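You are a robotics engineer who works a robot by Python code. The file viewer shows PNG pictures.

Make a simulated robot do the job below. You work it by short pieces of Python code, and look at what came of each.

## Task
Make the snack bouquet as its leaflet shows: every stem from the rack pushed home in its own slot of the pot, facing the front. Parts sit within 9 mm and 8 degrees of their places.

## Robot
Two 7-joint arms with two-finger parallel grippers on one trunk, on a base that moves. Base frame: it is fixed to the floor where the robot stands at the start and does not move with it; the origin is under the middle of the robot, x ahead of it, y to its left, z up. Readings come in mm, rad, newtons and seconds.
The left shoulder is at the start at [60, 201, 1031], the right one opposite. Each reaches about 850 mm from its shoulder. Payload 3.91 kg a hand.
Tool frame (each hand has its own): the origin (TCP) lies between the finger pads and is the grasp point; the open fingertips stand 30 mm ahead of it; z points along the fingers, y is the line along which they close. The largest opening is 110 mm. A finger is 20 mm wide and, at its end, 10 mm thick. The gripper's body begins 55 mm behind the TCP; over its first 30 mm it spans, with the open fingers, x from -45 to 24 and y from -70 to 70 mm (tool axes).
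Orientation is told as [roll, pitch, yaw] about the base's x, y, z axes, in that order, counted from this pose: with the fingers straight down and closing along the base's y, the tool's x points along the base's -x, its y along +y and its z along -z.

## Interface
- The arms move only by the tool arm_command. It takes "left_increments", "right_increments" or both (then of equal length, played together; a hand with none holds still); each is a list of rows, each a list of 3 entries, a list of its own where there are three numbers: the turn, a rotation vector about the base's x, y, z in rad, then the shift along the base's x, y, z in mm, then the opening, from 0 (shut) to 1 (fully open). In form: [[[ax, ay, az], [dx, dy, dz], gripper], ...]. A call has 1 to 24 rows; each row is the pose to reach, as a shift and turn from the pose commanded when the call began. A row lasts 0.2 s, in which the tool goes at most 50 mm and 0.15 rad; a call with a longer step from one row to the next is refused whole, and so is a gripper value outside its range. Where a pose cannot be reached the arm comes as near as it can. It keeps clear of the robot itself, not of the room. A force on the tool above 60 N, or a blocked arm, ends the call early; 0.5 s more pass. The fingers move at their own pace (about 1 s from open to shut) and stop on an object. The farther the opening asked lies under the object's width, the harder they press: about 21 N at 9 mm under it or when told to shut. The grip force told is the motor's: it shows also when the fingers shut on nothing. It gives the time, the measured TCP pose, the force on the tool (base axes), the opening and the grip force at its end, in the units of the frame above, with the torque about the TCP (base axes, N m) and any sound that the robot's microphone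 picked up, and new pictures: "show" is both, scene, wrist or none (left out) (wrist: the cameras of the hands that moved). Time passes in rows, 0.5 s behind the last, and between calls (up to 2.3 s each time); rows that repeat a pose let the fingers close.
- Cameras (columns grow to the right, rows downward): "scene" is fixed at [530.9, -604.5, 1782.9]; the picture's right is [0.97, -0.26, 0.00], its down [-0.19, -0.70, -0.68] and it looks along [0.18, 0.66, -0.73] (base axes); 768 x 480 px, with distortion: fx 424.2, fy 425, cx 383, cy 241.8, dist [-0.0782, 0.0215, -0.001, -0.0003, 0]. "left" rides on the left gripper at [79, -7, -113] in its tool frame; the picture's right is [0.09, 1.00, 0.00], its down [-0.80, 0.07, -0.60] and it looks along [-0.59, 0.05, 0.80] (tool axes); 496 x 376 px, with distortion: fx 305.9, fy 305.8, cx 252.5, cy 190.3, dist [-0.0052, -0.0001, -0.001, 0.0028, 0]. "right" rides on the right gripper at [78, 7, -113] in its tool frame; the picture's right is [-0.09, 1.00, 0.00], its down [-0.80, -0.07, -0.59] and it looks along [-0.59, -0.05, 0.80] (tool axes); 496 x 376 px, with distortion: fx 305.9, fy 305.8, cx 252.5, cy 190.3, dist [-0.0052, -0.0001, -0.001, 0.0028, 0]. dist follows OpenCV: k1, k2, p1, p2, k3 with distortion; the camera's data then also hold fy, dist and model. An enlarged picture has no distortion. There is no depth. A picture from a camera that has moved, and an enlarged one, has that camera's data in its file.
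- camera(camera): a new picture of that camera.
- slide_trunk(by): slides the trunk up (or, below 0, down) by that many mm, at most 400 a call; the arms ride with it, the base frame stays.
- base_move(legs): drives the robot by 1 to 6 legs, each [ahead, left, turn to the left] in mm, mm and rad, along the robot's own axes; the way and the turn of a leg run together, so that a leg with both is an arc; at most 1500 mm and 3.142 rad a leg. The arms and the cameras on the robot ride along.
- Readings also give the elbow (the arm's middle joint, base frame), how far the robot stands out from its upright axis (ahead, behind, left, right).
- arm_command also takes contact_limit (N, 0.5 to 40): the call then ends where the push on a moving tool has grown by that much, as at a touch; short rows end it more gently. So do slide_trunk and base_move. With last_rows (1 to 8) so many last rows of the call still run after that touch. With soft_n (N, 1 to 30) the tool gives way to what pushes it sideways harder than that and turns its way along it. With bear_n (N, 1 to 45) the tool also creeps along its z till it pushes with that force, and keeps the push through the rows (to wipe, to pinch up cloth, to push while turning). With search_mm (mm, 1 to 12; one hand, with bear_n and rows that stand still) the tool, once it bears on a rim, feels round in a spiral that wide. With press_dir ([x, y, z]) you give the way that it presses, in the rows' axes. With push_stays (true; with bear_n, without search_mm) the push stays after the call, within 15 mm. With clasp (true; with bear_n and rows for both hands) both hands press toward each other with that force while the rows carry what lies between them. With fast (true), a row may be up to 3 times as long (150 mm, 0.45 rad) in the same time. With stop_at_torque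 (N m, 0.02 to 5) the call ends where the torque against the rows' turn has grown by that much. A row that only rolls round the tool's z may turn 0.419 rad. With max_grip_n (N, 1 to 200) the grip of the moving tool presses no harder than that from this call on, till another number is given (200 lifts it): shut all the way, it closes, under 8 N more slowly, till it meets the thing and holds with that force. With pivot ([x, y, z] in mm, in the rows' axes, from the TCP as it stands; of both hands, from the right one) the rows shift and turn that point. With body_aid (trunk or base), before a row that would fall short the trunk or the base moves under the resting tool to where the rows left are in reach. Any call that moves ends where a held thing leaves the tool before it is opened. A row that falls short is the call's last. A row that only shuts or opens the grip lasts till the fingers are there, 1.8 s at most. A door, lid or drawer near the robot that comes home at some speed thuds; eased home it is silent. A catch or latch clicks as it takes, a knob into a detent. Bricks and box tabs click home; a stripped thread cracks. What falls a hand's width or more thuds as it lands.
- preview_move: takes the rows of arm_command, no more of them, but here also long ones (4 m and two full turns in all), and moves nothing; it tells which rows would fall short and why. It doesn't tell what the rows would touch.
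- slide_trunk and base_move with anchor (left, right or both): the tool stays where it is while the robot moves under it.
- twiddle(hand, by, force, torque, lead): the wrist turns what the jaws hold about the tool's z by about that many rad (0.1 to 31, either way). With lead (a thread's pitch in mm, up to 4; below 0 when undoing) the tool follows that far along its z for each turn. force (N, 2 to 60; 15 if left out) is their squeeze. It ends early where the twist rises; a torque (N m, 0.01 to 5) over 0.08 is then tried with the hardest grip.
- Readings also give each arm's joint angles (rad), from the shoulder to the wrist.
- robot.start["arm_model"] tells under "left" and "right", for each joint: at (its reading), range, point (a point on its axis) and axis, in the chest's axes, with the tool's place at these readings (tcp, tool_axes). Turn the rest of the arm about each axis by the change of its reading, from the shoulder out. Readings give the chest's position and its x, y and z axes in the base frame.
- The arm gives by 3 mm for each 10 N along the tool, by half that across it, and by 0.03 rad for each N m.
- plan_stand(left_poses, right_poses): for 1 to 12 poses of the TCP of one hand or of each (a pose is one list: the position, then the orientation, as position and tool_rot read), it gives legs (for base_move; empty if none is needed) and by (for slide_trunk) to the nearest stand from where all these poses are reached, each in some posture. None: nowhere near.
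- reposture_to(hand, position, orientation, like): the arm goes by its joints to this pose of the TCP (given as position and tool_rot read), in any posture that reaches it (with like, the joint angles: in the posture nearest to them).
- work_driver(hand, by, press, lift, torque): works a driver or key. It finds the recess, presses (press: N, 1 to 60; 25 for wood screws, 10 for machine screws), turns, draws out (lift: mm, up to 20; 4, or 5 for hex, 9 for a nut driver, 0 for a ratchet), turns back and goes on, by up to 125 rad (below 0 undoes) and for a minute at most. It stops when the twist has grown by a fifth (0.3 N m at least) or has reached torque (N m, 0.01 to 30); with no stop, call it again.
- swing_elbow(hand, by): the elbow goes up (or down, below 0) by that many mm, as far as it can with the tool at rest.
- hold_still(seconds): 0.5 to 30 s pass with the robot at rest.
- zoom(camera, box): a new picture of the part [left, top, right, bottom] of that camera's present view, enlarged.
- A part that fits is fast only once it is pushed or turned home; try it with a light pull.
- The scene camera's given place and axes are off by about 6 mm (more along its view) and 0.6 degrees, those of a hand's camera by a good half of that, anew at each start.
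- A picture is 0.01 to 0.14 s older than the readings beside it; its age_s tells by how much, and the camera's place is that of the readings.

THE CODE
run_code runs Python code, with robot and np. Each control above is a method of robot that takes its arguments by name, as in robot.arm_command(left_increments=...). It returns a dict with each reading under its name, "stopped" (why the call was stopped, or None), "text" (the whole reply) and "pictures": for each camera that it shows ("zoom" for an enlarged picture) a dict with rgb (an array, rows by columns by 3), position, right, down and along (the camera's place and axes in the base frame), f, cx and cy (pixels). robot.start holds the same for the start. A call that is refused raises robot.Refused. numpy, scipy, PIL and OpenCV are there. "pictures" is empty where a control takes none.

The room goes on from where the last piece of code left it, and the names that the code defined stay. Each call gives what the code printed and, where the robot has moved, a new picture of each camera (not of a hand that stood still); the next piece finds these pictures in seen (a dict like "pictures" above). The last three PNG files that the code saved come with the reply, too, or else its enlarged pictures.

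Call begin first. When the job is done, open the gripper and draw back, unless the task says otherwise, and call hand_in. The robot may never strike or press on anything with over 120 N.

Request:
begin()

```text
The code runs in /workdir/runs/start0.
clock: 0.0
left_position: [405.3, 185.7, 1196.4]
left_tool_rot: [0.0, 0.003, 0.0]
left_force: [0.4, -0.7, -0.8]
left_ft_torque: [0.0, -0.03, 0.02]
left_width: 109.9
left_finger_force: 0.0
left_joint angles: [-0.391, 0.178, 0.0, 1.356, -0.326, 1.737, 0.36]
left_elbow: [114.2, 295.9, 1351.3]
right_position: [389.4, -218.1, 1188.7]
right_tool_rot: [0.001, 0.0, -0.003]
right_force: [1.0, -0.5, 0.4]
right_ft_torque: [-0.03, 0.0, 0.05]
right_width: 109.8
right_finger_force: 0.1
right_joint angles: [-0.04, 0.101, 0.314, 1.44, -0.363, 1.721, 0.321]
right_elbow: [94.0, -315.5, 1347.5]
trunk travel left (down, up): [-475.0, 115.0]
robot x, y, heading: [-1.1, 3.2, -0.002]
stands out: [453.0, 287.0, 367.0, 388.0]
chest position: [0.9, 0.5, 1030.8]
chest axes: [[1.0, 0.0, -0.0013], [0.0, 1.0, 0.0001], [0.0013, -0.0001, 1.0]]
at 0 s; pictures: scene, right, left
```

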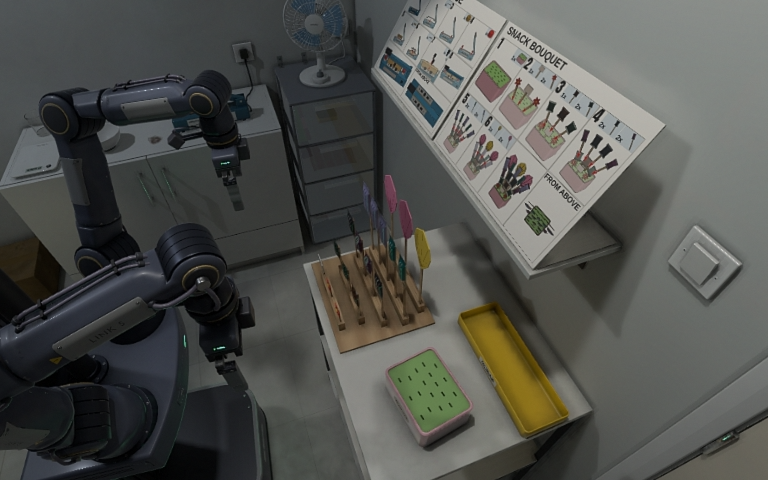

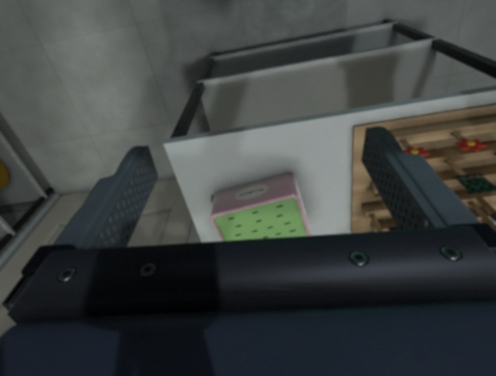

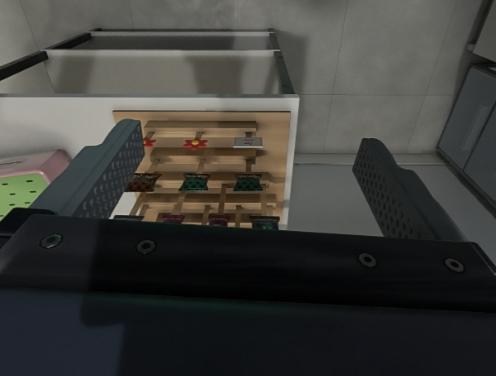

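```python
from PIL import Image
def sv(p,name):
    Image.fromarray(np.asarray(p['rgb']).astype('uint8')).save(name)
r=robot.zoom(camera='scene',box=[430,10,680,280]); sv(r['pictures']['zoom'],'a.png'); print(r['pictures']['zoom']['rgb'].shape)
r=robot.zoom(camera='scene',box=[290,160,470,360]); sv(r['pictures']['zoom'],'b.png')
r=robot.zoom(camera='scene',box=[370,335,490,455]); sv(r['pictures']['zoom'],'c.png')
print(r['text'])
print({k:v for k,v in r['pictures']['zoom'].items() if k!='rgb'})
print(robot.start.keys()); print(robot.start['arm_model'])
```

```text
(480, 768, 3)
3.84 times; it has an f, cx and cy of its own
{'position': array([ 530.9, -604.5, 1782.9]), 'right': array([ 0.966 , -0.2584,  0.    ]), 'down': array([-0.1883, -0.7039, -0.6849]), 'along': array([ 0.177 ,  0.6617, -0.7286]), 'f': 1629.7, 'cx': 198.5, 'cy': -359.1, 'age_s': 0.119}
dict_keys(['stopped', 'text', 'clock', 'left_position', 'left_tool_rot', 'left_force', 'left_ft_torque', 'left_width', 'left_finger_force', 'left_joint angles', 'left_elbow', 'right_position', 'right_tool_rot', 'right_force', 'right_ft_torque', 'right_width', 'right_finger_force', 'right_joint angles', 'right_elbow', 'trunk travel left (down, up)', 'robot x, y, heading', 'stands out', 'chest position', 'chest axes', 'pictures', 'arm_model'])
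{'left': {'at': [-0.39183, 0.17802, 0.0007, 1.35595, -0.32725, 1.73695, 0.35884], 'range': [[-2.25147, 2.25147], [-1.46608, 2.05949], [-2.56563, 2.56563], [0.03491, 2.6529], [-2.86234, 2.86234], [-2.00713, 2.00713], [-3.00197, 3.00197]], 'point': [[58.8, 146.3, -150.9], [58.6, 201.5, 0.3], [75.1, 229.3, 96.4], [113.5, 294.1, 320.7], [205.7, 259.6, 337.3], [401.5, 186.1, 372.8], [401.6, 186.1, 302.8]], 'axis': [[-0.0013, 0.343, 0.9394], [0.3823, 0.8682, -0.3165], [-0.1623, -0.2741, -0.9479], [0.3829, 0.8679, -0.3165], [-0.9231, 0.3464, -0.1669], [0.3512, 0.9363, 0.0004], [-0.0017, 0.0002, 1.0]], 'slides': [False, False, False, False, False, False, False], 'tcp': [401.9, 186.0, 167.8], 'tool_axes': [[-1.0, 0.0, -0.0017], [0.0, 1.0, -0.0002], [0.0017, -0.0002, -1.0]]}, 'right': {'at': [-0.04067, 0.10053, 0.31346, 1.43972, -0.3625, 1.72142, 0.32201], 'range': [[-2.25147, 2.25147], [-1.46608, 2.05949], [-2.56563, 2.56563], [0.03491, 2.6529], [-2.86234, 2.86234], [-2.00713, 2.00713], [-3.00197, 3.00197]], 'point': [[58.8, -146.1, -150.9], [58.6, -201.3, 0.3], [68.7, -235.5, 95.3], [92.1, -315.3, 316.8], [185.8, -284.2, 332.0], [384.8, -218.2, 364.3], [384.9, -218.2, 294.3]], 'axis': [[0.0013, 0.3428, -0.9394], [-0.0411, 0.9386, 0.3425], [0.099, -0.3373, 0.9362], [-0.3457, 0.8706, 0.3502], [0.9381, 0.3112, 0.1524], [-0.3148, 0.9492, -0.0004], [0.0024, 0.0004, -1.0]], 'slides': [False, False, False, False, False, False, False], 'tcp': [385.3, -218.1, 159.3], 'tool_axes': [[-1.0, 0.0017, -0.0024], [0.0017, 1.0, 0.0004], [0.0024, 0.0004, -1.0]]}}
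at 0 s; pictures: a.png, b.png, c.png
```

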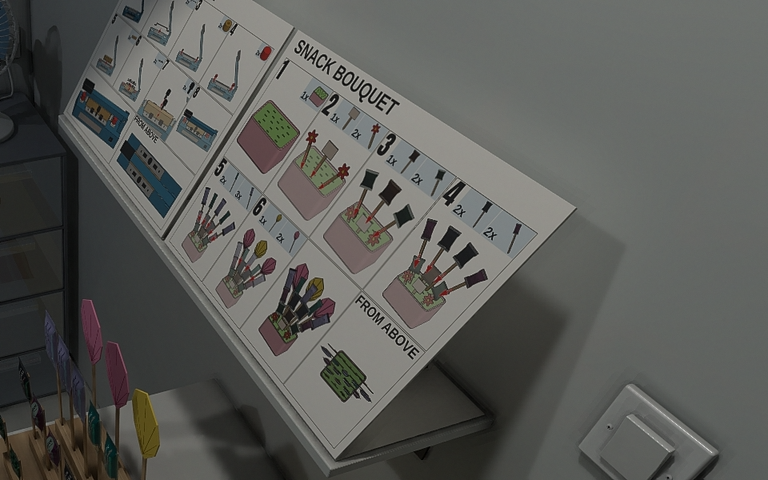

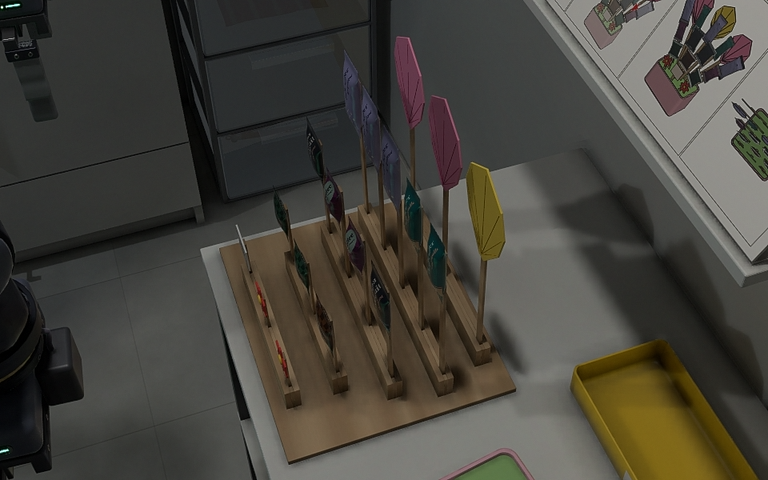

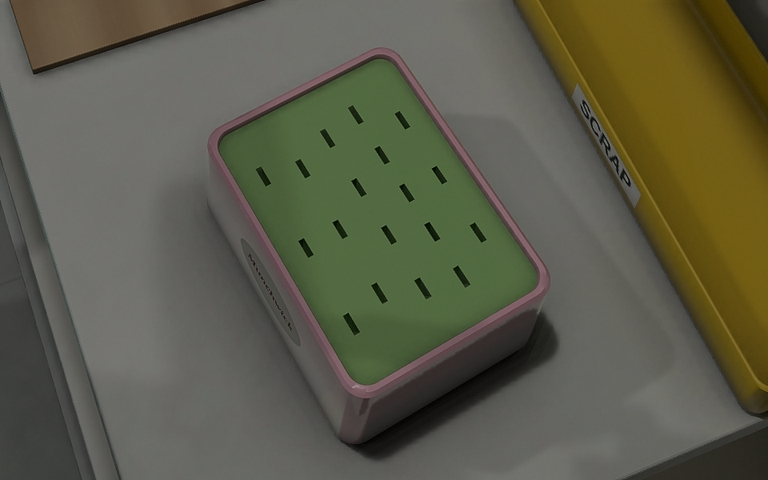

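```python
r=robot.zoom(camera='scene',box=[465,35,575,135]); sv(r['pictures']['zoom'],'a.png')
r=robot.zoom(camera='scene',box=[520,90,650,200]); sv(r['pictures']['zoom'],'b.png')
r=robot.zoom(camera='scene',box=[430,90,570,220]); sv(r['pictures']['zoom'],'c.png')
```

```text
at 0 s; pictures: a.png, b.png, c.png
```

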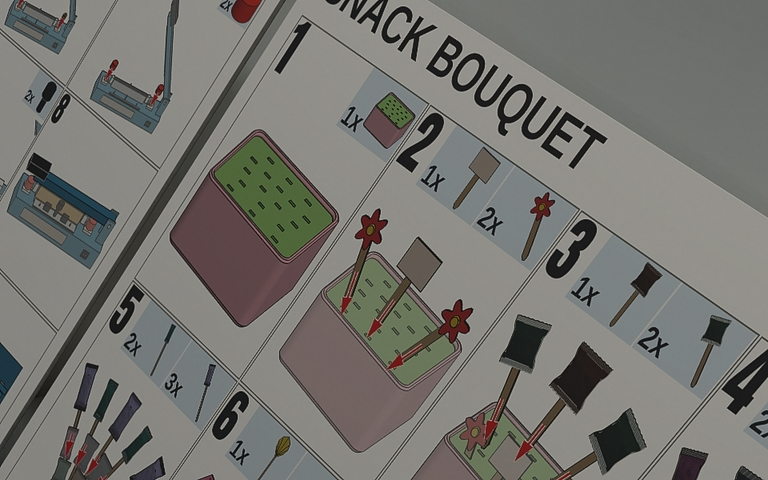

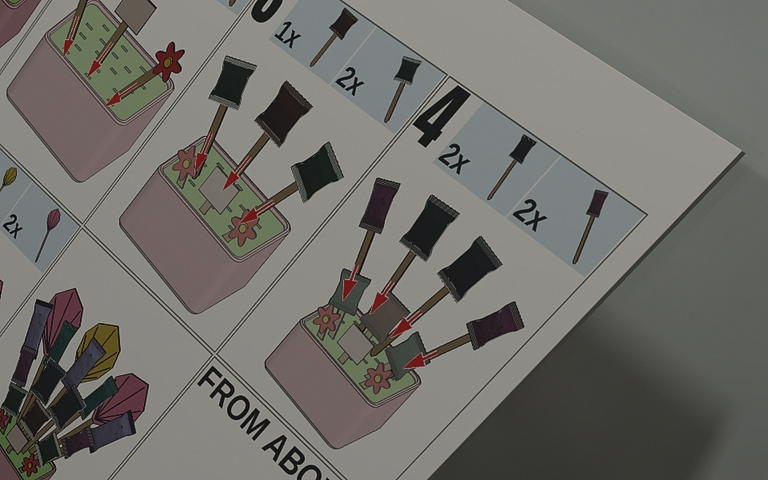

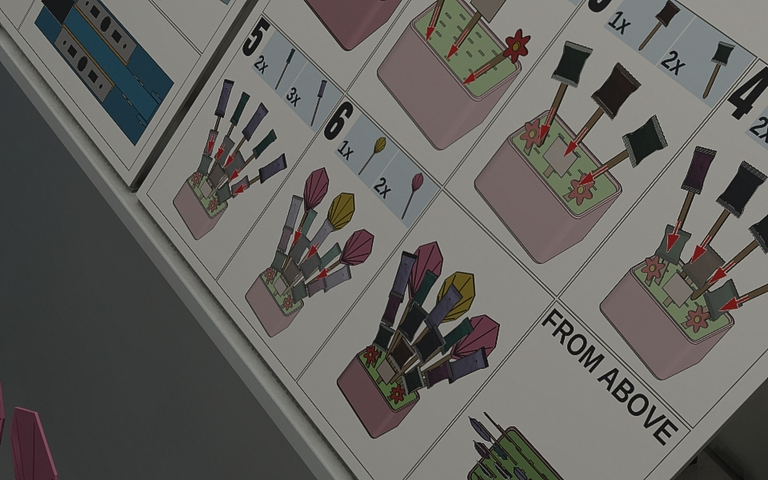

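```python
import cv2
def ray(p,u,v):
    if 'dist' in p and p['dist'] is not None:
        K=np.array([[p['f'],0,p['cx']],[0,p.get('fy',p['f']),p['cy']],[0,0,1]])
        x,y=cv2.undistortPoints(np.array([[[u,v]]],float),K,np.array(p['dist'],float))[0,0]
    else:
        x=(u-p['cx'])/p['f']; y=(v-p['cy'])/p.get('fy',p['f'])
    d=np.array(p['right'])*x+np.array(p['down'])*y+np.array(p['along'])
    return np.array(p['position'],float), d/np.linalg.norm(d)
def proj(p,X):
    X=np.asarray(X,float); sh=X.shape[:-1]; X=X.reshape(-1,3)-np.array(p['position'])
    M=np.array([p['right'],p['down'],p['along']],float).T
    c=np.linalg.solve(M,X.T).T
    x=c[:,0]/c[:,2]; y=c[:,1]/c[:,2]
    if 'dist' in p and p['dist'] is not None:
        k1,k2,p1,p2,k3=p['dist']; r2=x*x+y*y; g=1+k1*r2+k2*r2**2+k3*r2**3
        x,y=x*g+2*p1*x*y+p2*(r2+2*x*x), y*g+p1*(r2+2*y*y)+2*p2*x*y
    return np.stack([p['f']*x+p['cx'],p.get('fy',p['f'])*y+p['cy']],-1).reshape(sh+(2,))
def onz(p,u,v,z):
    o,d=ray(p,u,v); return o+d*(z-o[2])/d[2]
def tri(rs):
    A=np.zeros((3,3)); b=np.zeros(3)
    for o,d in rs:
        P=np.eye(3)-np.outer(d,d); A+=P; b+=P@o
    X=np.linalg.solve(A,b)
    return X,[round(float(np.linalg.norm(np.cross(X-o,d))),2) for o,d in rs]
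S0=robot.start['pictures']
print({k:v for k,v in S0['scene'].items() if k!='rgb'})
pl=robot.zoom(camera='scene',box=[430,10,680,280])['pictures']['zoom']
# leaflet corners in this zoom
cs=[(297,29),(576,208),(334,457),(166,238)]
ds=[ray(pl,*c)[1] for c in cs]
# parallelogram
A=np.array([ds[1],-ds[2],ds[3]]).T; t=np.linalg.solve(A,ds[0]); 
P=[ds[0],ds[1]*t[0],ds[2]*t[1],ds[3]*t[2]]
print(np.linalg.norm(P[1]-P[0]),np.linalg.norm(P[3]-P[0]), (P[1]-P[0])/np.linalg.norm(P[1]-P[0]),(P[3]-P[0])/np.linalg.norm(P[3]-P[0]))
tiles=[]
for y in (10,70,130,190):
  for x in (425,500,560):
    tiles.append(robot.zoom(camera='scene',box=[x,y,x+128,y+80])['pictures']['zoom'])
def mosaic(tiles,X):
    out=np.zeros(X.shape[:2]+(3,)); w=np.zeros(X.shape[:2])
    for t in tiles:
        uv=proj(t,X).astype('float32'); H,W=t['rgb'].shape[:2]
        m=(uv[...,0]>1)&(uv[...,0]<W-2)&(uv[...,1]>1)&(uv[...,1]<H-2)
        im=cv2.remap(np.asarray(t['rgb']),uv[...,0],uv[...,1],cv2.INTER_CUBIC)
        out+=im*m[...,None]; w+=m
    return out/np.maximum(w,1)[...,None]
Wd=2000; Hd=int(Wd*np.linalg.norm(P[3]-P[0])/np.linalg.norm(P[1]-P[0]))
a,b=np.meshgrid(np.linspace(0,1,Wd),np.linspace(0,1,Hd))
X=pl['position']+1000*(P[0]+a[...,None]*(P[1]-P[0])+b[...,None]*(P[3]-P[0]))
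LF=np.clip(mosaic(tiles,X)*1.8,0,255).astype('uint8')
Image.fromarray(LF).save('leaf.png'); print(LF.shape)
```

```text
{'position': array([ 530.9, -604.5, 1782.9]), 'right': array([ 0.966 , -0.2584,  0.    ]), 'down': array([-0.1883, -0.7039, -0.6849]), 'along': array([ 0.177 ,  0.6617, -0.7286]), 'f': 424.2, 'cx': 383.0, 'cy': 241.8, 'fy': 425.0, 'dist': array([-0.0782,  0.0215, -0.001 , -0.0003,  0.    ]), 'model': 'radial', 'age_s': 0.119}
0.4263451037475287 0.2966023400711492 [ 0.06782638 -0.9976637   0.00816859] [-0.47810803 -0.01678705 -0.8781406 ]
(1391, 2000, 3)
at 0 s; pictures: leaf.png
```

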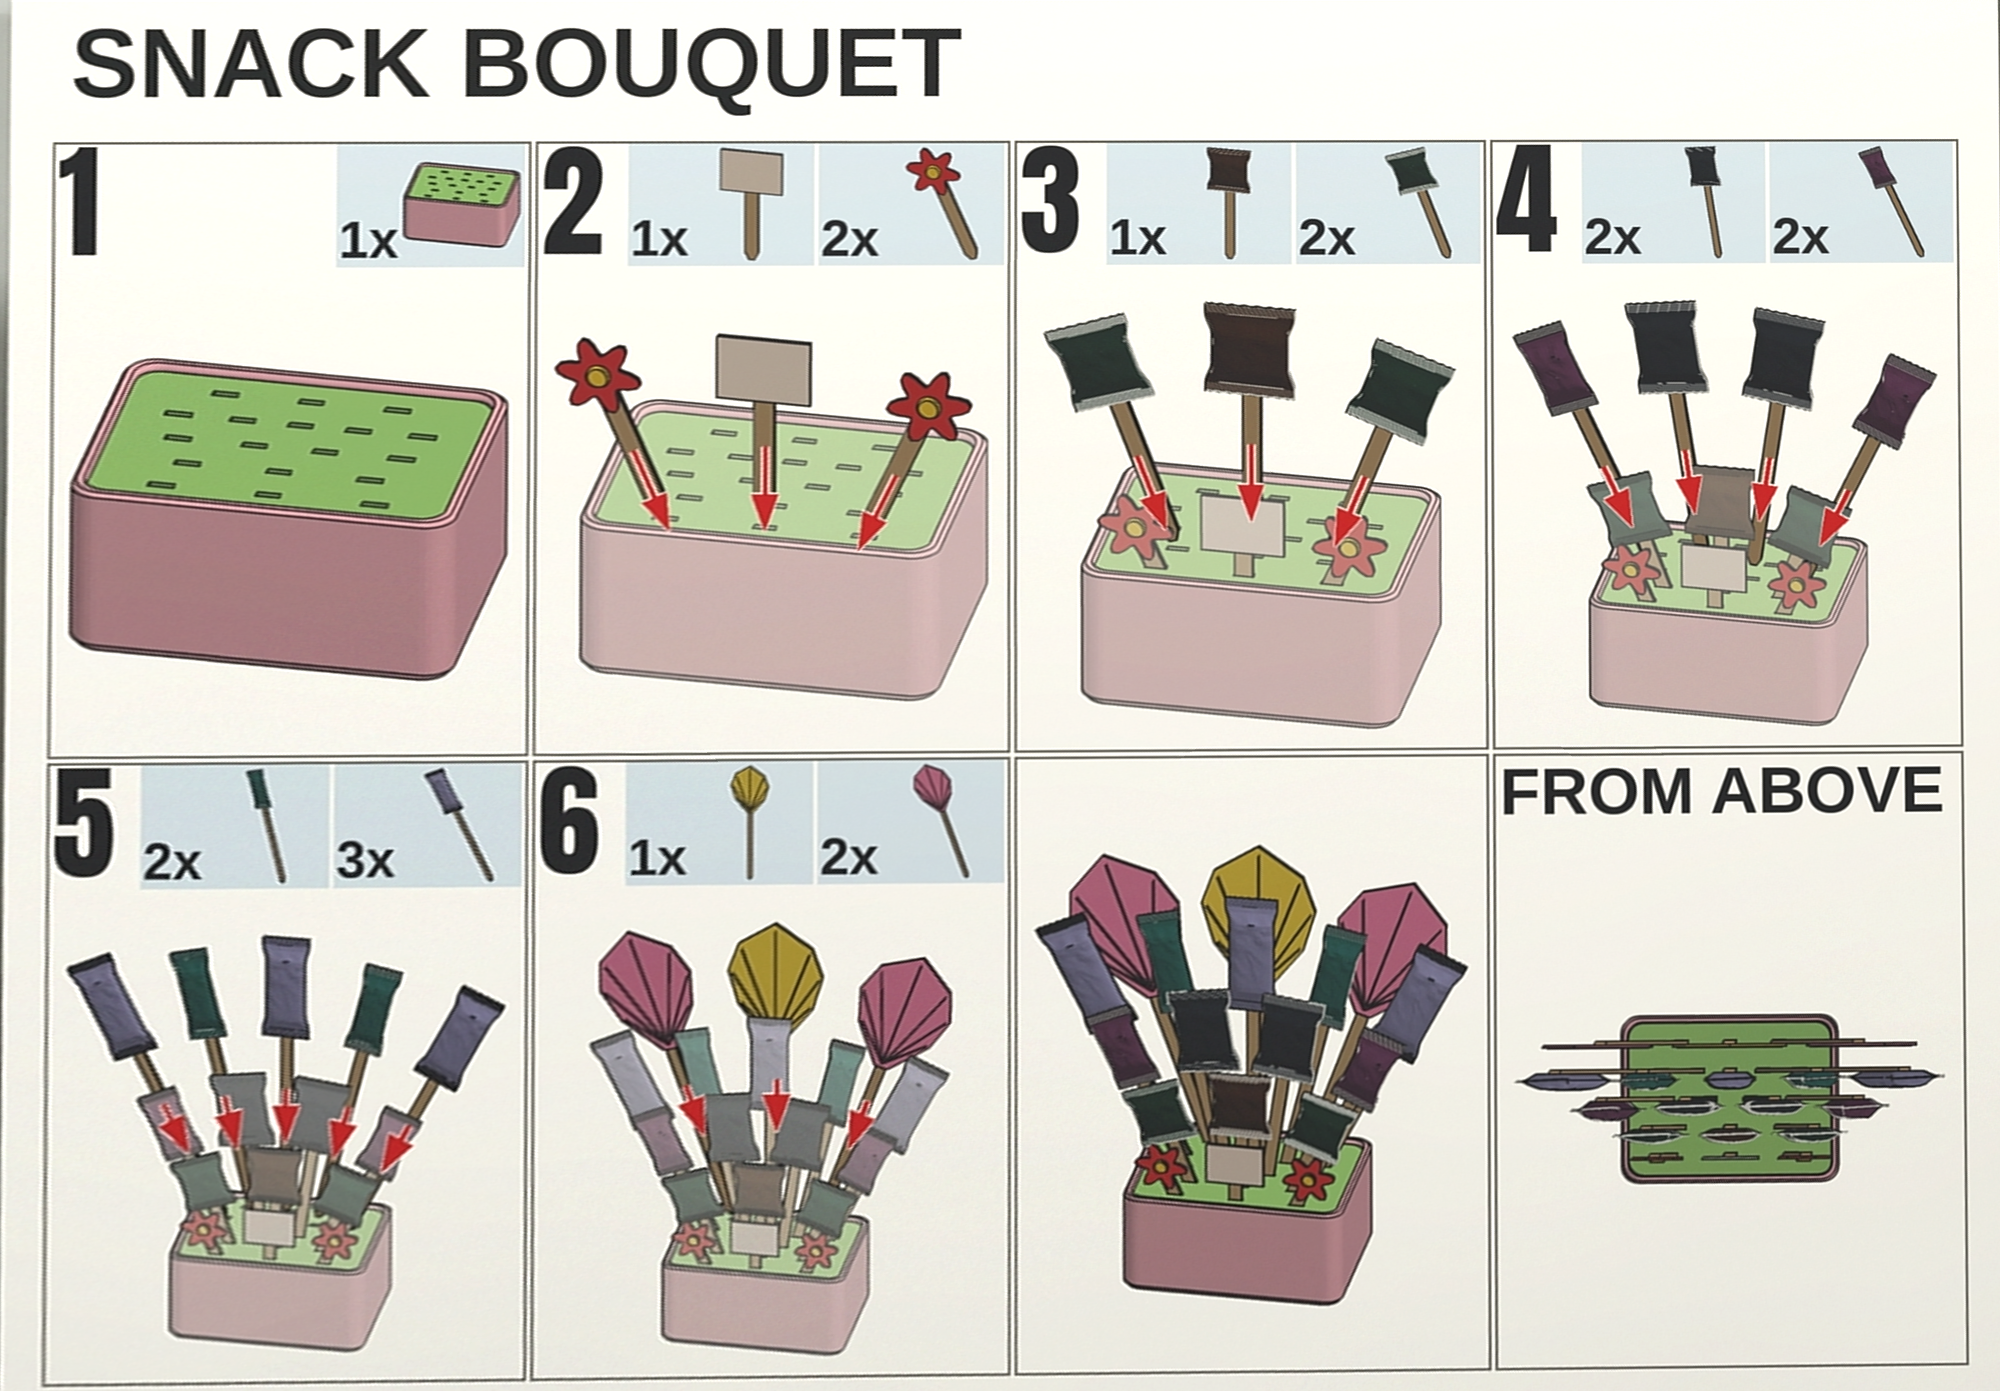

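```python
sc=S0['scene']; L=S0['left']; Rr=S0['right']
print('table corner',tri([ray(sc,303.5,264),ray(L,298,96)]))
print('rack corner',tri([ray(sc,311,263),ray(L,291,112)]))
print('rack corner2',tri([ray(sc,340,353),ray(Rr,354,126)]))
for n,uv in dict(t1=(303.5,264),t2=(466,222),t3=(592,411),r1=(311,263),r2=(340,353),r3=(435,323),tray1=(459,315),tray2=(497,303),tray3=(568,418)).items():
    print(n,onz(sc,*uv,800).round(0))
zl=robot.zoom(camera='left',box=[100,100,310,240])['pictures']['zoom']; sv(zl,'a.png')
zr=robot.zoom(camera='right',box=[190,160,330,250])['pictures']['zoom']; sv(zr,'b.png')
zs=robot.zoom(camera='scene',box=[310,215,438,355])['pictures']['zoom']; sv(zs,'c.png')
```

```text
table corner (array([508.55070574, 277.0264877 , 778.62756905]), [4.1, 4.1])
rack corner (array([533.12851125, 267.13028532, 788.93121752]), [2.44, 2.44])
rack corner2 (array([563.10468315, -48.68597867, 779.19214164]), [0.83, 0.83])
t1 [512. 261. 800.]
t2 [1061.  304.  800.]
t3 [1106. -370.  800.]
r1 [535. 259. 800.]
r2 [562. -61. 800.]
r3 [828. -39. 800.]
tray1 [900. -32. 800.]
tray2 [1019.  -23.  800.]
tray3 [1041. -368.  800.]
at 0 s; pictures: a.png, b.png, c.png
```

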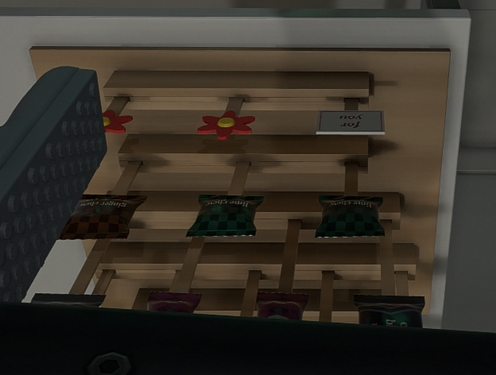

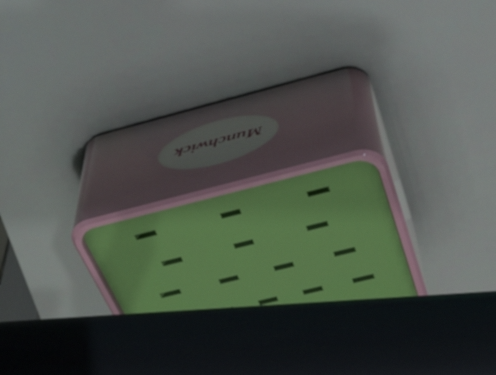

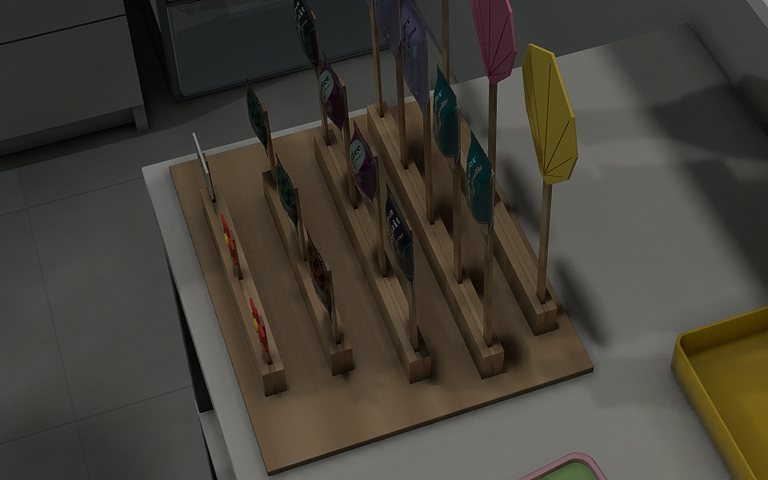

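```python
from scipy.spatial.transform import Rotation as Rot
R0=np.diag([-1.,1,-1])
def rpy2R(r): return Rot.from_euler('xyz',r).as_matrix()@R0
def R2rpy(R): return Rot.from_matrix(R@R0).as_euler('xyz')
ST={'last':robot.start,'grip':{'left':1.0,'right':1.0}}
def upd(r):
    if 'left_position' in r or 'right_position' in r:
        d=dict(ST['last']); d.update({k:v for k,v in r.items() if k!='pictures'}); ST['last']=d
    return r
def pose(h):
    r=ST['last']; return np.array(r[h+'_position'],float), rpy2R(r[h+'_tool_rot'])
def mkrows(dp,rv,g,step=40,astep=0.12,minn=1):
    n=int(max(minn,np.ceil(np.linalg.norm(dp)/step),np.ceil(np.linalg.norm(rv)/astep)))
    return [[list(map(float,rv*(i/n))),list(map(float,dp*(i/n))),float(g)] for i in range(1,n+1)]
def go(h,p=None,R=None,g=None,step=40,astep=0.12,hold=0,**kw):
    p0,Rc=pose(h)
    if p is None: p=p0
    if R is None: R=Rc
    if g is not None: ST['grip'][h]=g
    g=ST['grip'][h]
    dp=np.array(p,float)-p0; rv=Rot.from_matrix(R@Rc.T).as_rotvec()
    n=int(max(1,np.ceil(np.linalg.norm(dp)/step),np.ceil(np.linalg.norm(rv)/astep)))
    k=int(np.ceil(n/(24-hold)))
    for j in range(k):
        rows=mkrows(dp/k,rv/k,g,step,astep)
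        if j==k-1: rows+= [rows[-1]]*hold
        r=upd(robot.arm_command(**{h+'_increments':rows},**kw))
        if r['stopped']: print('STOPPED',r['stopped']); break
    return r
def st(h):
    r=ST['last']; print(h,'p',r[h+'_position'],'rot',r[h+'_tool_rot'],'F',r[h+'_force'],'T',r[h+'_ft_torque'],'w',r[h+'_width'],r[h+'_finger_force'],'q',r[h+'_joint angles'],'elb',r[h+'_elbow'])
def cam(c): return robot.camera(camera=c)['pictures'][c]
def zm(c,box): return robot.zoom(camera=c,box=[int(round(b)) for b in box])['pictures']['zoom']
def prev(h,p,R):
    p0,Rc=pose(h); rv=Rot.from_matrix(R@Rc.T).as_rotvec()
    return robot.preview_move(**{h+'_increments':[[list(map(float,rv)),list(map(float,np.array(p)-p0)),1.0]]})['text']
r=go('left',[430,150,1120],rpy2R([0,-0.6,0]))
print(r['text'])
```

```text
clock: 2.5
left_position: [428.6, 150.3, 1119.7]
left_tool_rot: [0.003, -0.604, 0.001]
left_force: [0.2, 0.2, -0.7]
left_ft_torque: [0.02, 0.0, 0.0]
left_width: 109.9
left_finger_force: 0.0
left_joint angles: [-0.45, -0.014, 0.047, 1.953, -0.726, 0.908, 0.766]
left_elbow: [54.2, 318.6, 1348.1]
right_position: [389.8, -217.9, 1189.0]
right_tool_rot: [0.001, 0.002, -0.003]
right_force: [-0.6, 0.8, -0.2]
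right_ft_torque: [-0.01, 0.02, 0.02]
right_width: 109.8
right_finger_force: 0.1
right_joint angles: [-0.042, 0.103, 0.314, 1.436, -0.363, 1.724, 0.323]
right_elbow: [96.1, -316.2, 1343.6]
left joints allow a turn about the tool's z of: [3.665, -2.094]
trunk travel left (down, up): [-475.0, 115.0]
robot x, y, heading: [-1.1, 3.2, -0.002]
stands out: [455.0, 287.0, 392.0, 388.0]
chest position: [0.6, 0.5, 1030.8]
chest axes: [[1.0, 0.0, -0.0011], [0.0, 1.0, 0.0001], [0.0011, -0.0001, 1.0]]
at 2 s; pictures: scene, left
```

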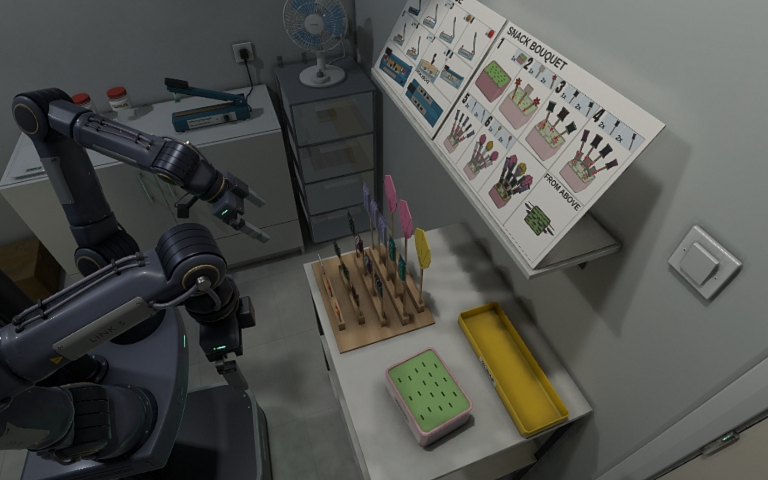

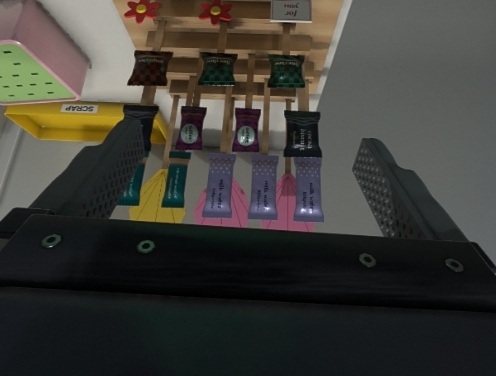

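```python
V={}
V['L1']=cam('left'); V['L1z']=zm('left',[90,0,380,240])
def up(p,name,s=2,gain=1.5,rot=True):
    im=np.clip(np.asarray(p['rgb']).astype(float)*gain,0,255).astype('uint8')
    im=cv2.resize(im,None,fx=s,fy=s,interpolation=cv2.INTER_CUBIC)
    Image.fromarray(im).save(name)
r=go('left',[450,110,1120],rpy2R([0,-1.15,0]))
V['L2']=cam('left'); up(V['L2'],'a.png')
r=go('left',[450,110,1040],rpy2R([0,-0.85,0]))
V['L3']=cam('left'); up(V['L3'],'b.png'); st('left')
```

```text
left p [451.9, 109.5, 1037.9] rot [-0.002, -0.854, 0.0] F [0.5, -0.4, -0.1] T [0.01, 0.02, 0.03] w 109.9 0.1 q [-0.433, 0.182, 0.094, 2.218, -1.545, 0.623, 1.658] elb [115.4, 293.2, 1352.6]
at 5 s; pictures: scene, left, a.png, b.png
```

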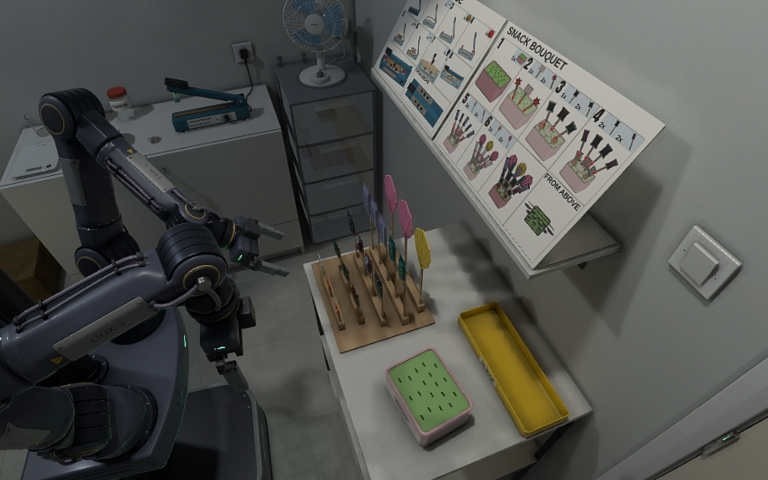

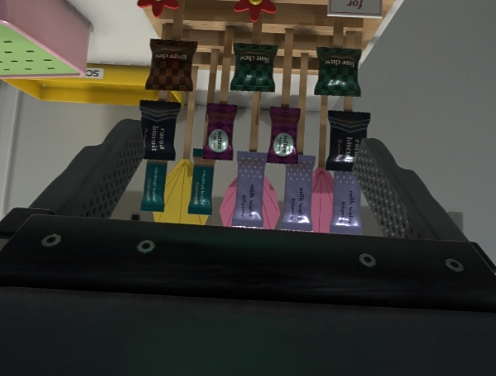

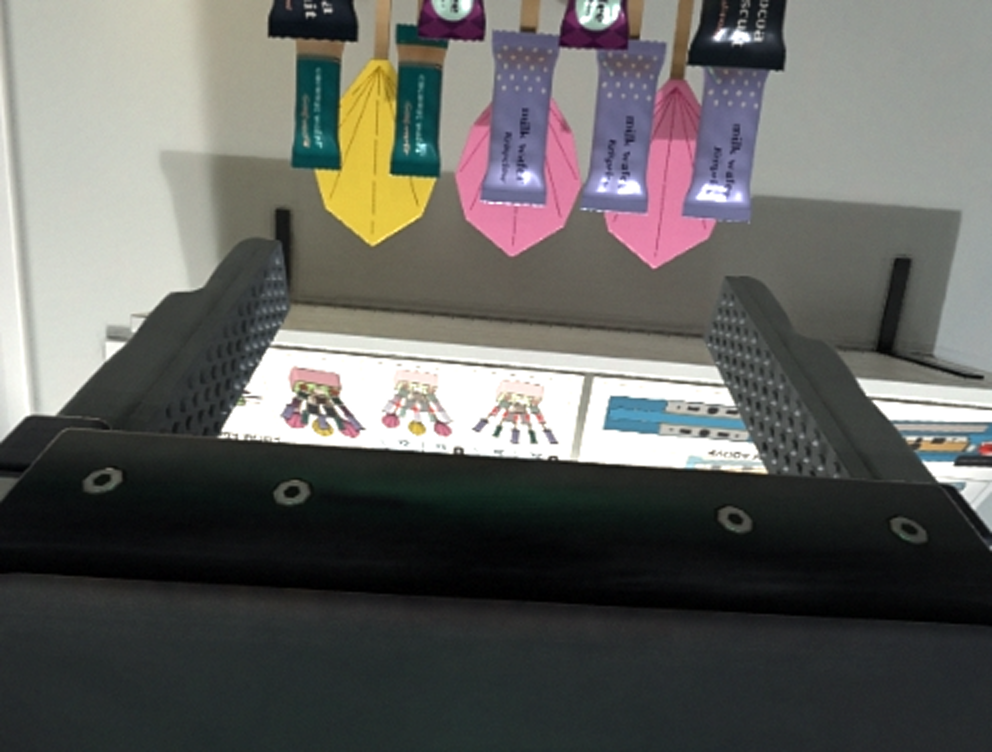

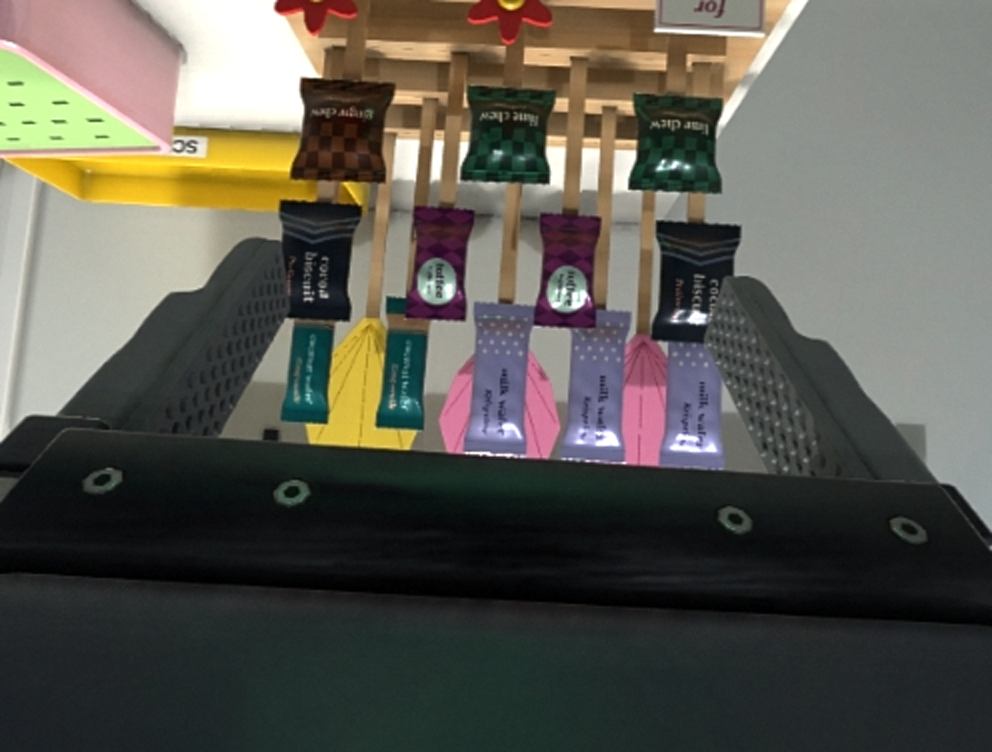

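```python
zb=zm('scene',[290,160,470,360]); zc=zm('scene',[370,335,490,455])
print('yellow top',tri([ray(zb,471,163),ray(V['L2'],186.5,122.5)]))
print('pink1 top',tri([ray(zb,432,96),ray(V['L2'],256,128)]))
print('pink2 top',tri([ray(zb,396,37),ray(V['L2'],327,133.5)]))
print('leaf BL',tri([ray(pl,166,238),ray(V['L2'],291,188)]))
print('shelf right end',tri([ray(pl,330,474),ray(V['L2'],53,163)]))
# slots in zc
slots_px={'1L':(263.5,176),'1C':(305.5,247.5),'1R':(351.5,323.5),'2L':(302.5,168.5),'2C':(339.5,229),'2R':(379.5,292.5),
'3a':(327.5,138),'3b':(358.5,187),'3c':(389,234.5),'3d':(422.5,288),'4a':(355.5,114.5),'4b':(381.5,155),'4c':(406.5,192.5),'4d':(432,231.5),'4e':(461.5,276.5),'5L':(402.5,119.5),'5C':(439,174.5),'5R':(478,232)}
for k,uv in {'1L':(318,191.5),'1C':(230.5,213.5),'1R':(145.5,235.5),'2L':(317,227),'2C':(243.5,244),'2R':(172,261.5)}.items():
    print(k,tri([ray(zc,*slots_px[k]),ray(zr,*uv)]))
for k in slots_px: print(k,onz(zc,*slots_px[k],850).round(1))
```

```text
yellow top (array([ 778.45843383,   27.64391772, 1103.75259494]), [4.59, 4.59])
pink1 top (array([ 770.99749154,  129.86430956, 1103.45552366]), [4.26, 4.26])
pink2 top (array([ 761.71775527,  232.826716  , 1103.03690603]), [4.13, 4.13])
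leaf BL (array([ 877.51403655,  209.01076619, 1208.890569  ]), [2.59, 2.59])
shelf right end (array([ 894.40039581, -234.91572184, 1200.01901555]), [7.95, 7.95])
1L (array([ 681.10420638, -193.95666569,  852.22596559]), [0.34, 0.34])
1C (array([ 692.27311033, -242.04025754,  852.27988034]), [0.35, 0.35])
1R (array([ 704.13062602, -290.24499669,  852.18341348]), [0.27, 0.27])
2L (array([ 705.01913513, -195.72023709,  853.42889965]), [0.63, 0.63])
2C (array([ 714.78211693, -236.74760925,  852.63094263]), [0.41, 0.41])
2R (array([ 725.09007179, -277.87368771,  852.05639847]), [0.19, 0.19])
1L [ 681.3 -193.3  850. ]
1C [ 692.5 -241.5  850. ]
1R [ 704.4 -289.7  850. ]
2L [ 705.3 -194.8  850. ]
2C [ 715.1 -236.1  850. ]
2R [ 725.4 -277.3  850. ]
3a [ 726.  -180.1  850. ]
3b [ 734.2 -214.6  850. ]
3c [ 742.  -246.7  850. ]
3d [ 750.  -281.3  850. ]
4a [ 747.5 -169.8  850. ]
4b [ 754.2 -199.   850. ]
4c [ 760.7 -225.2  850. ]
4d [ 767.  -251.5  850. ]
4e [ 774.  -280.8  850. ]
5L [ 774.3 -180.4  850. ]
5C [ 783.4 -219.6  850. ]
5R [ 792.9 -258.8  850. ]
at 5 s; pictures: 033_zoom.png, 034_zoom.png
```

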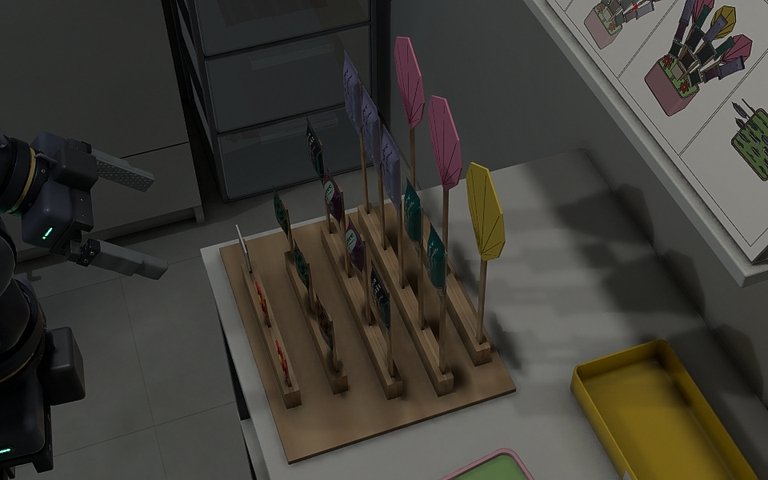

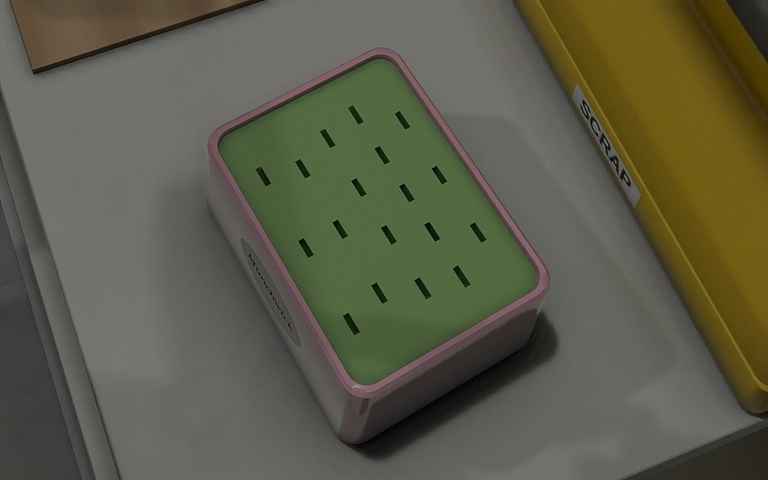

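```python
def Rtool(yaw,tilt,side):
    # yaw: yaw of the plane normal; tilt>0: top leans toward +y (left); side=+1: camera on +y side
    n=np.array([np.cos(yaw),np.sin(yaw),0]); l=np.array([-np.sin(yaw),np.cos(yaw),0]); z=np.array([0,0,1.])
    ax=np.cos(tilt)*z+np.sin(tilt)*l; lx=np.cos(tilt)*l-np.sin(tilt)*z
    tz=-ax; tx=side*lx; ty=np.cross(tz,tx)
    return np.array([tx,ty,tz]).T
yp=np.radians(13.4); yr=np.radians(4.7)
for side in (1,-1):
    ps=[([570,200,890],Rtool(yr,0,side)),([585,20,890],Rtool(yr,0,side)),([762,233,1150],Rtool(yr,0,side)),([780,27,1150],Rtool(yr,0,side)),
        ([710,-320,900],Rtool(yp,-0.45,side)),([675,-165,900],Rtool(yp,0.45,side)),([805,-410,1100],Rtool(yp,-0.45,side)),([720,-50,1100],Rtool(yp,0.45,side)),([783,-220,1160],Rtool(yp,0,side)),([820,-370,1140],Rtool(yp,-0.35,side))]
    r=robot.plan_stand(left_poses=[[*map(float,p),*map(float,R2rpy(R))] for p,R in ps])
    print(side,r['text'])
for z in (200,300,400): print(onz(sc,268,430,z),onz(sc,250,392,z))
print(onz(sc,187,400,850),onz(sc,187,400,950))
up(zm('scene',[100,300,400,480]),'a.png',1,2)
```

```text
1 legs: [[225.0, -225.0, 0.0], [0.0, 0.0, -1.047]]
by: 100.0
-1 legs: [[225.0, -225.0, 0.0], [0.0, 0.0, -1.047]]
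by: 100.0
[263.18423621  27.41670126 200.        ] [207.9253036  192.18583086 200.        ]
[280.09722906 -12.50475311 300.        ] [228.32928973 141.85505627 300.        ]
[297.01022191 -52.42620749 400.        ] [248.73327585  91.52428169 400.        ]
[ 198.05552692 -119.68846359  850.        ] [ 233.73399975 -171.65668488  950.        ]
at 5 s; pictures: scene, a.png
```

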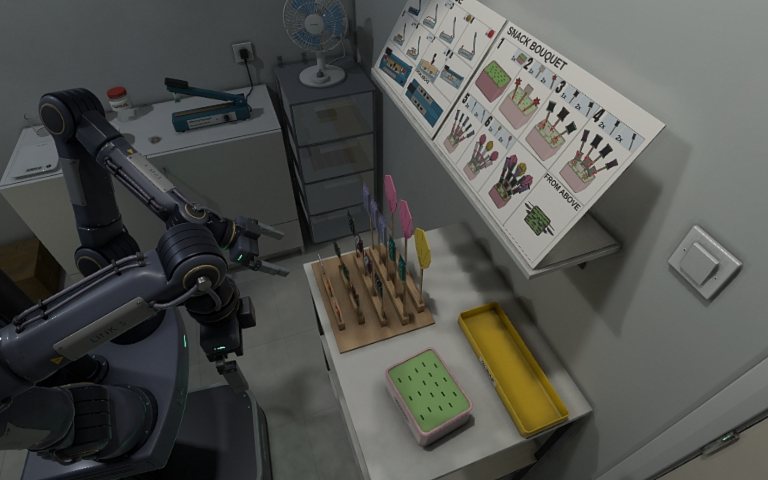

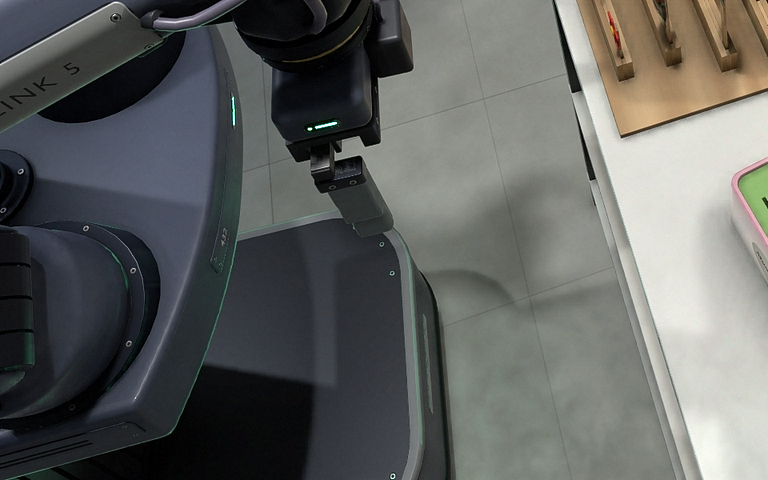

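```python
AM=robot.start['arm_model']
def fk(h,q,cp=None,cR=None,pts=False):
    m=AM[h]; R=np.eye(3); t=np.zeros(3); P=[]
    for i in range(7):
        a=np.array(m['axis'][i]); a=a/np.linalg.norm(a); p=np.array(m['point'][i])
        P.append(R@p+t)
        Ri=Rot.from_rotvec(a*(q[i]-m['at'][i])).as_matrix()
        t=R@(p-Ri@p)+t; R=R@Ri
    tcp=R@np.array(m['tcp'])+t; TR=R@np.array(m['tool_axes']).T
    if cp is None: cp=np.array(ST['last']['chest position']); cR=np.array(ST['last']['chest axes']).T
    if pts: return [cp+cR@x for x in P+[tcp]]
    return cp+cR@tcp, cR@TR
for h in ('left','right'):
    p,R=fk(h,ST['last'][h+'_joint angles']); print(p,R2rpy(R),pose(h)[0],ST['last'][h+'_tool_rot'])
P=np.array(AM['left']['point']); print(np.linalg.norm(P[3]-P[1]),np.linalg.norm(P[5]-P[3]),np.linalg.norm(P[5]-AM['left']['tcp']))
# heads: L1 vs L3, top centres
for n,a,b in [('card',(291,22),(354.5,17)),('lime1',(286,88),(338,95)),('lime2',(216,85),(252,91)),('ginger',(146,85),(169,90)),('cocoa1',(304,157),(347,171)),('toffee1',(244,152),(282,163)),('toffee2',(188,150),(218,160)),('milk1',(310,222),(347,234)),('milk3',(217,218),(248,228)),('teal1',(172,208),(200,214))]:
    print(n,tri([ray(V['L1'],*a),ray(V['L3'],*b)]))
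for n,a,b in [('card',(237,226),(291,22)),('flower',(257,283),(216,24)),('lime1',(276,192),(286,88))]:
    print(n,tri([ray(zb,*a),ray(V['L1'],*b)]))
```

```text
[ 449.86899374  110.33945518 1038.67744061] [-0.00215995 -0.85214106  0.0028463 ] [ 451.9  109.5 1037.9] [-0.002, -0.854, 0.0]
[ 386.78452882 -217.48901217 1190.65414897] [ 0.00096125 -0.00308821 -0.00215714] [ 389.8 -218.1 1189. ] [0.001, 0.002, -0.003]
338.0013757368452 311.9653987223583 205.00041463372702
card (array([560.75218495, 194.5775728 , 875.85936447]), [0.02, 0.02])
lime1 (array([613.11827048, 199.66712875, 924.10609304]), [0.65, 0.65])
lime2 (array([617.3639586 , 112.61221909, 925.77115755]), [0.03, 0.03])
ginger (array([622.77124415,  27.21592065, 930.32749718]), [0.66, 0.66])
cocoa1 (array([664.86728213, 232.7374005 , 991.92320907]), [0.81, 0.81])
toffee1 (array([668.82394907, 154.39242484, 988.40813246]), [1.0, 1.0])
toffee2 (array([673.2873791 ,  79.41545651, 989.75422787]), [0.6, 0.6])
milk1 (array([ 713.91756571,  253.29761304, 1067.51072168]), [0.16, 0.16])
milk3 (array([ 720.65126319,  122.78918574, 1068.63347995]), [0.28, 0.28])
teal1 (array([ 733.80811187,   56.60125725, 1054.85433338]), [0.77, 0.77])
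card (array([555.57607525, 197.36641007, 890.30657394]), [7.33, 7.33])
flower (array([565.57427187, 113.18414007, 888.41237451]), [3.63, 3.63])
lime1 (array([607.84193346, 200.96829934, 933.35911462]), [4.87, 4.87])
at 5 s; pictures: none, as the robot has not moved
```

```python
def RT(yaw,tilt,pitch=0.0):
    # fingers along -stem axis, closing along the row; pitch>0 leans the hand toward the robot
    return Rot.from_euler('z',yaw).as_matrix()@Rot.from_euler('x',-tilt).as_matrix()@Rot.from_euler('y',-pitch).as_matrix()@R0
pt=0.17
Lp=[([560,195,870],RT(yr,0,pt)),([714,253,1110],RT(yr,0,pt)),([762,233,1150],RT(yr,0,pt)),([734,57,1100],RT(yr,0,pt)),([675,-175,885],RT(yp,0.45,pt)),([720,-60,1110],RT(yp,0.45,pt)),([740,-140,1130],RT(yp,0.2,pt)),([760,-225,1130],RT(yp,0,pt))]
Rp=[([578,20,870],RT(yr,0,pt)),([721,123,1110],RT(yr,0,pt)),([771,130,1150],RT(yr,0,pt)),([780,27,1150],RT(yr,0,pt)),([708,-308,885],RT(yp,-0.45,pt)),([800,-395,1110],RT(yp,-0.45,pt)),([820,-360,1140],RT(yp,-0.35,pt)),([783,-220,1170],RT(yp,0,pt))]
f=lambda ps:[[*map(float,p),*map(float,R2rpy(R))] for p,R in ps]
print(robot.plan_stand(left_poses=f(Lp),right_poses=f(Rp))['text'])
for n,uv in dict(t1=(303.5,264),t1b=(372,478),t3=(592,411),t4=(430,478)).items(): print(n,onz(sc,*uv,772).round(0))
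print(onz(L,298,96,772),onz(L,10,95,772),onz(Rr,164,142,772),onz(Rr,494,92,772))
print(onz(L,274,31,100),onz(L,278,50,450))
```

```text
legs: None
by: None
t1 [512. 286. 772.]
t1b [ 571. -363.  772.]
t3 [1122. -363.  772.]
t4 [ 693. -396.  772.]
[506.87370475 276.22290364 772.        ] [ 549.65917606 -238.646583    772.        ] [ 567.57186446 -407.0866734   772.        ] [524.62764318 189.47829154 772.        ]
[509.22203082 270.41391066 100.        ] [499.50771217 260.43819398 450.        ]
at 5 s; pictures: scene
```

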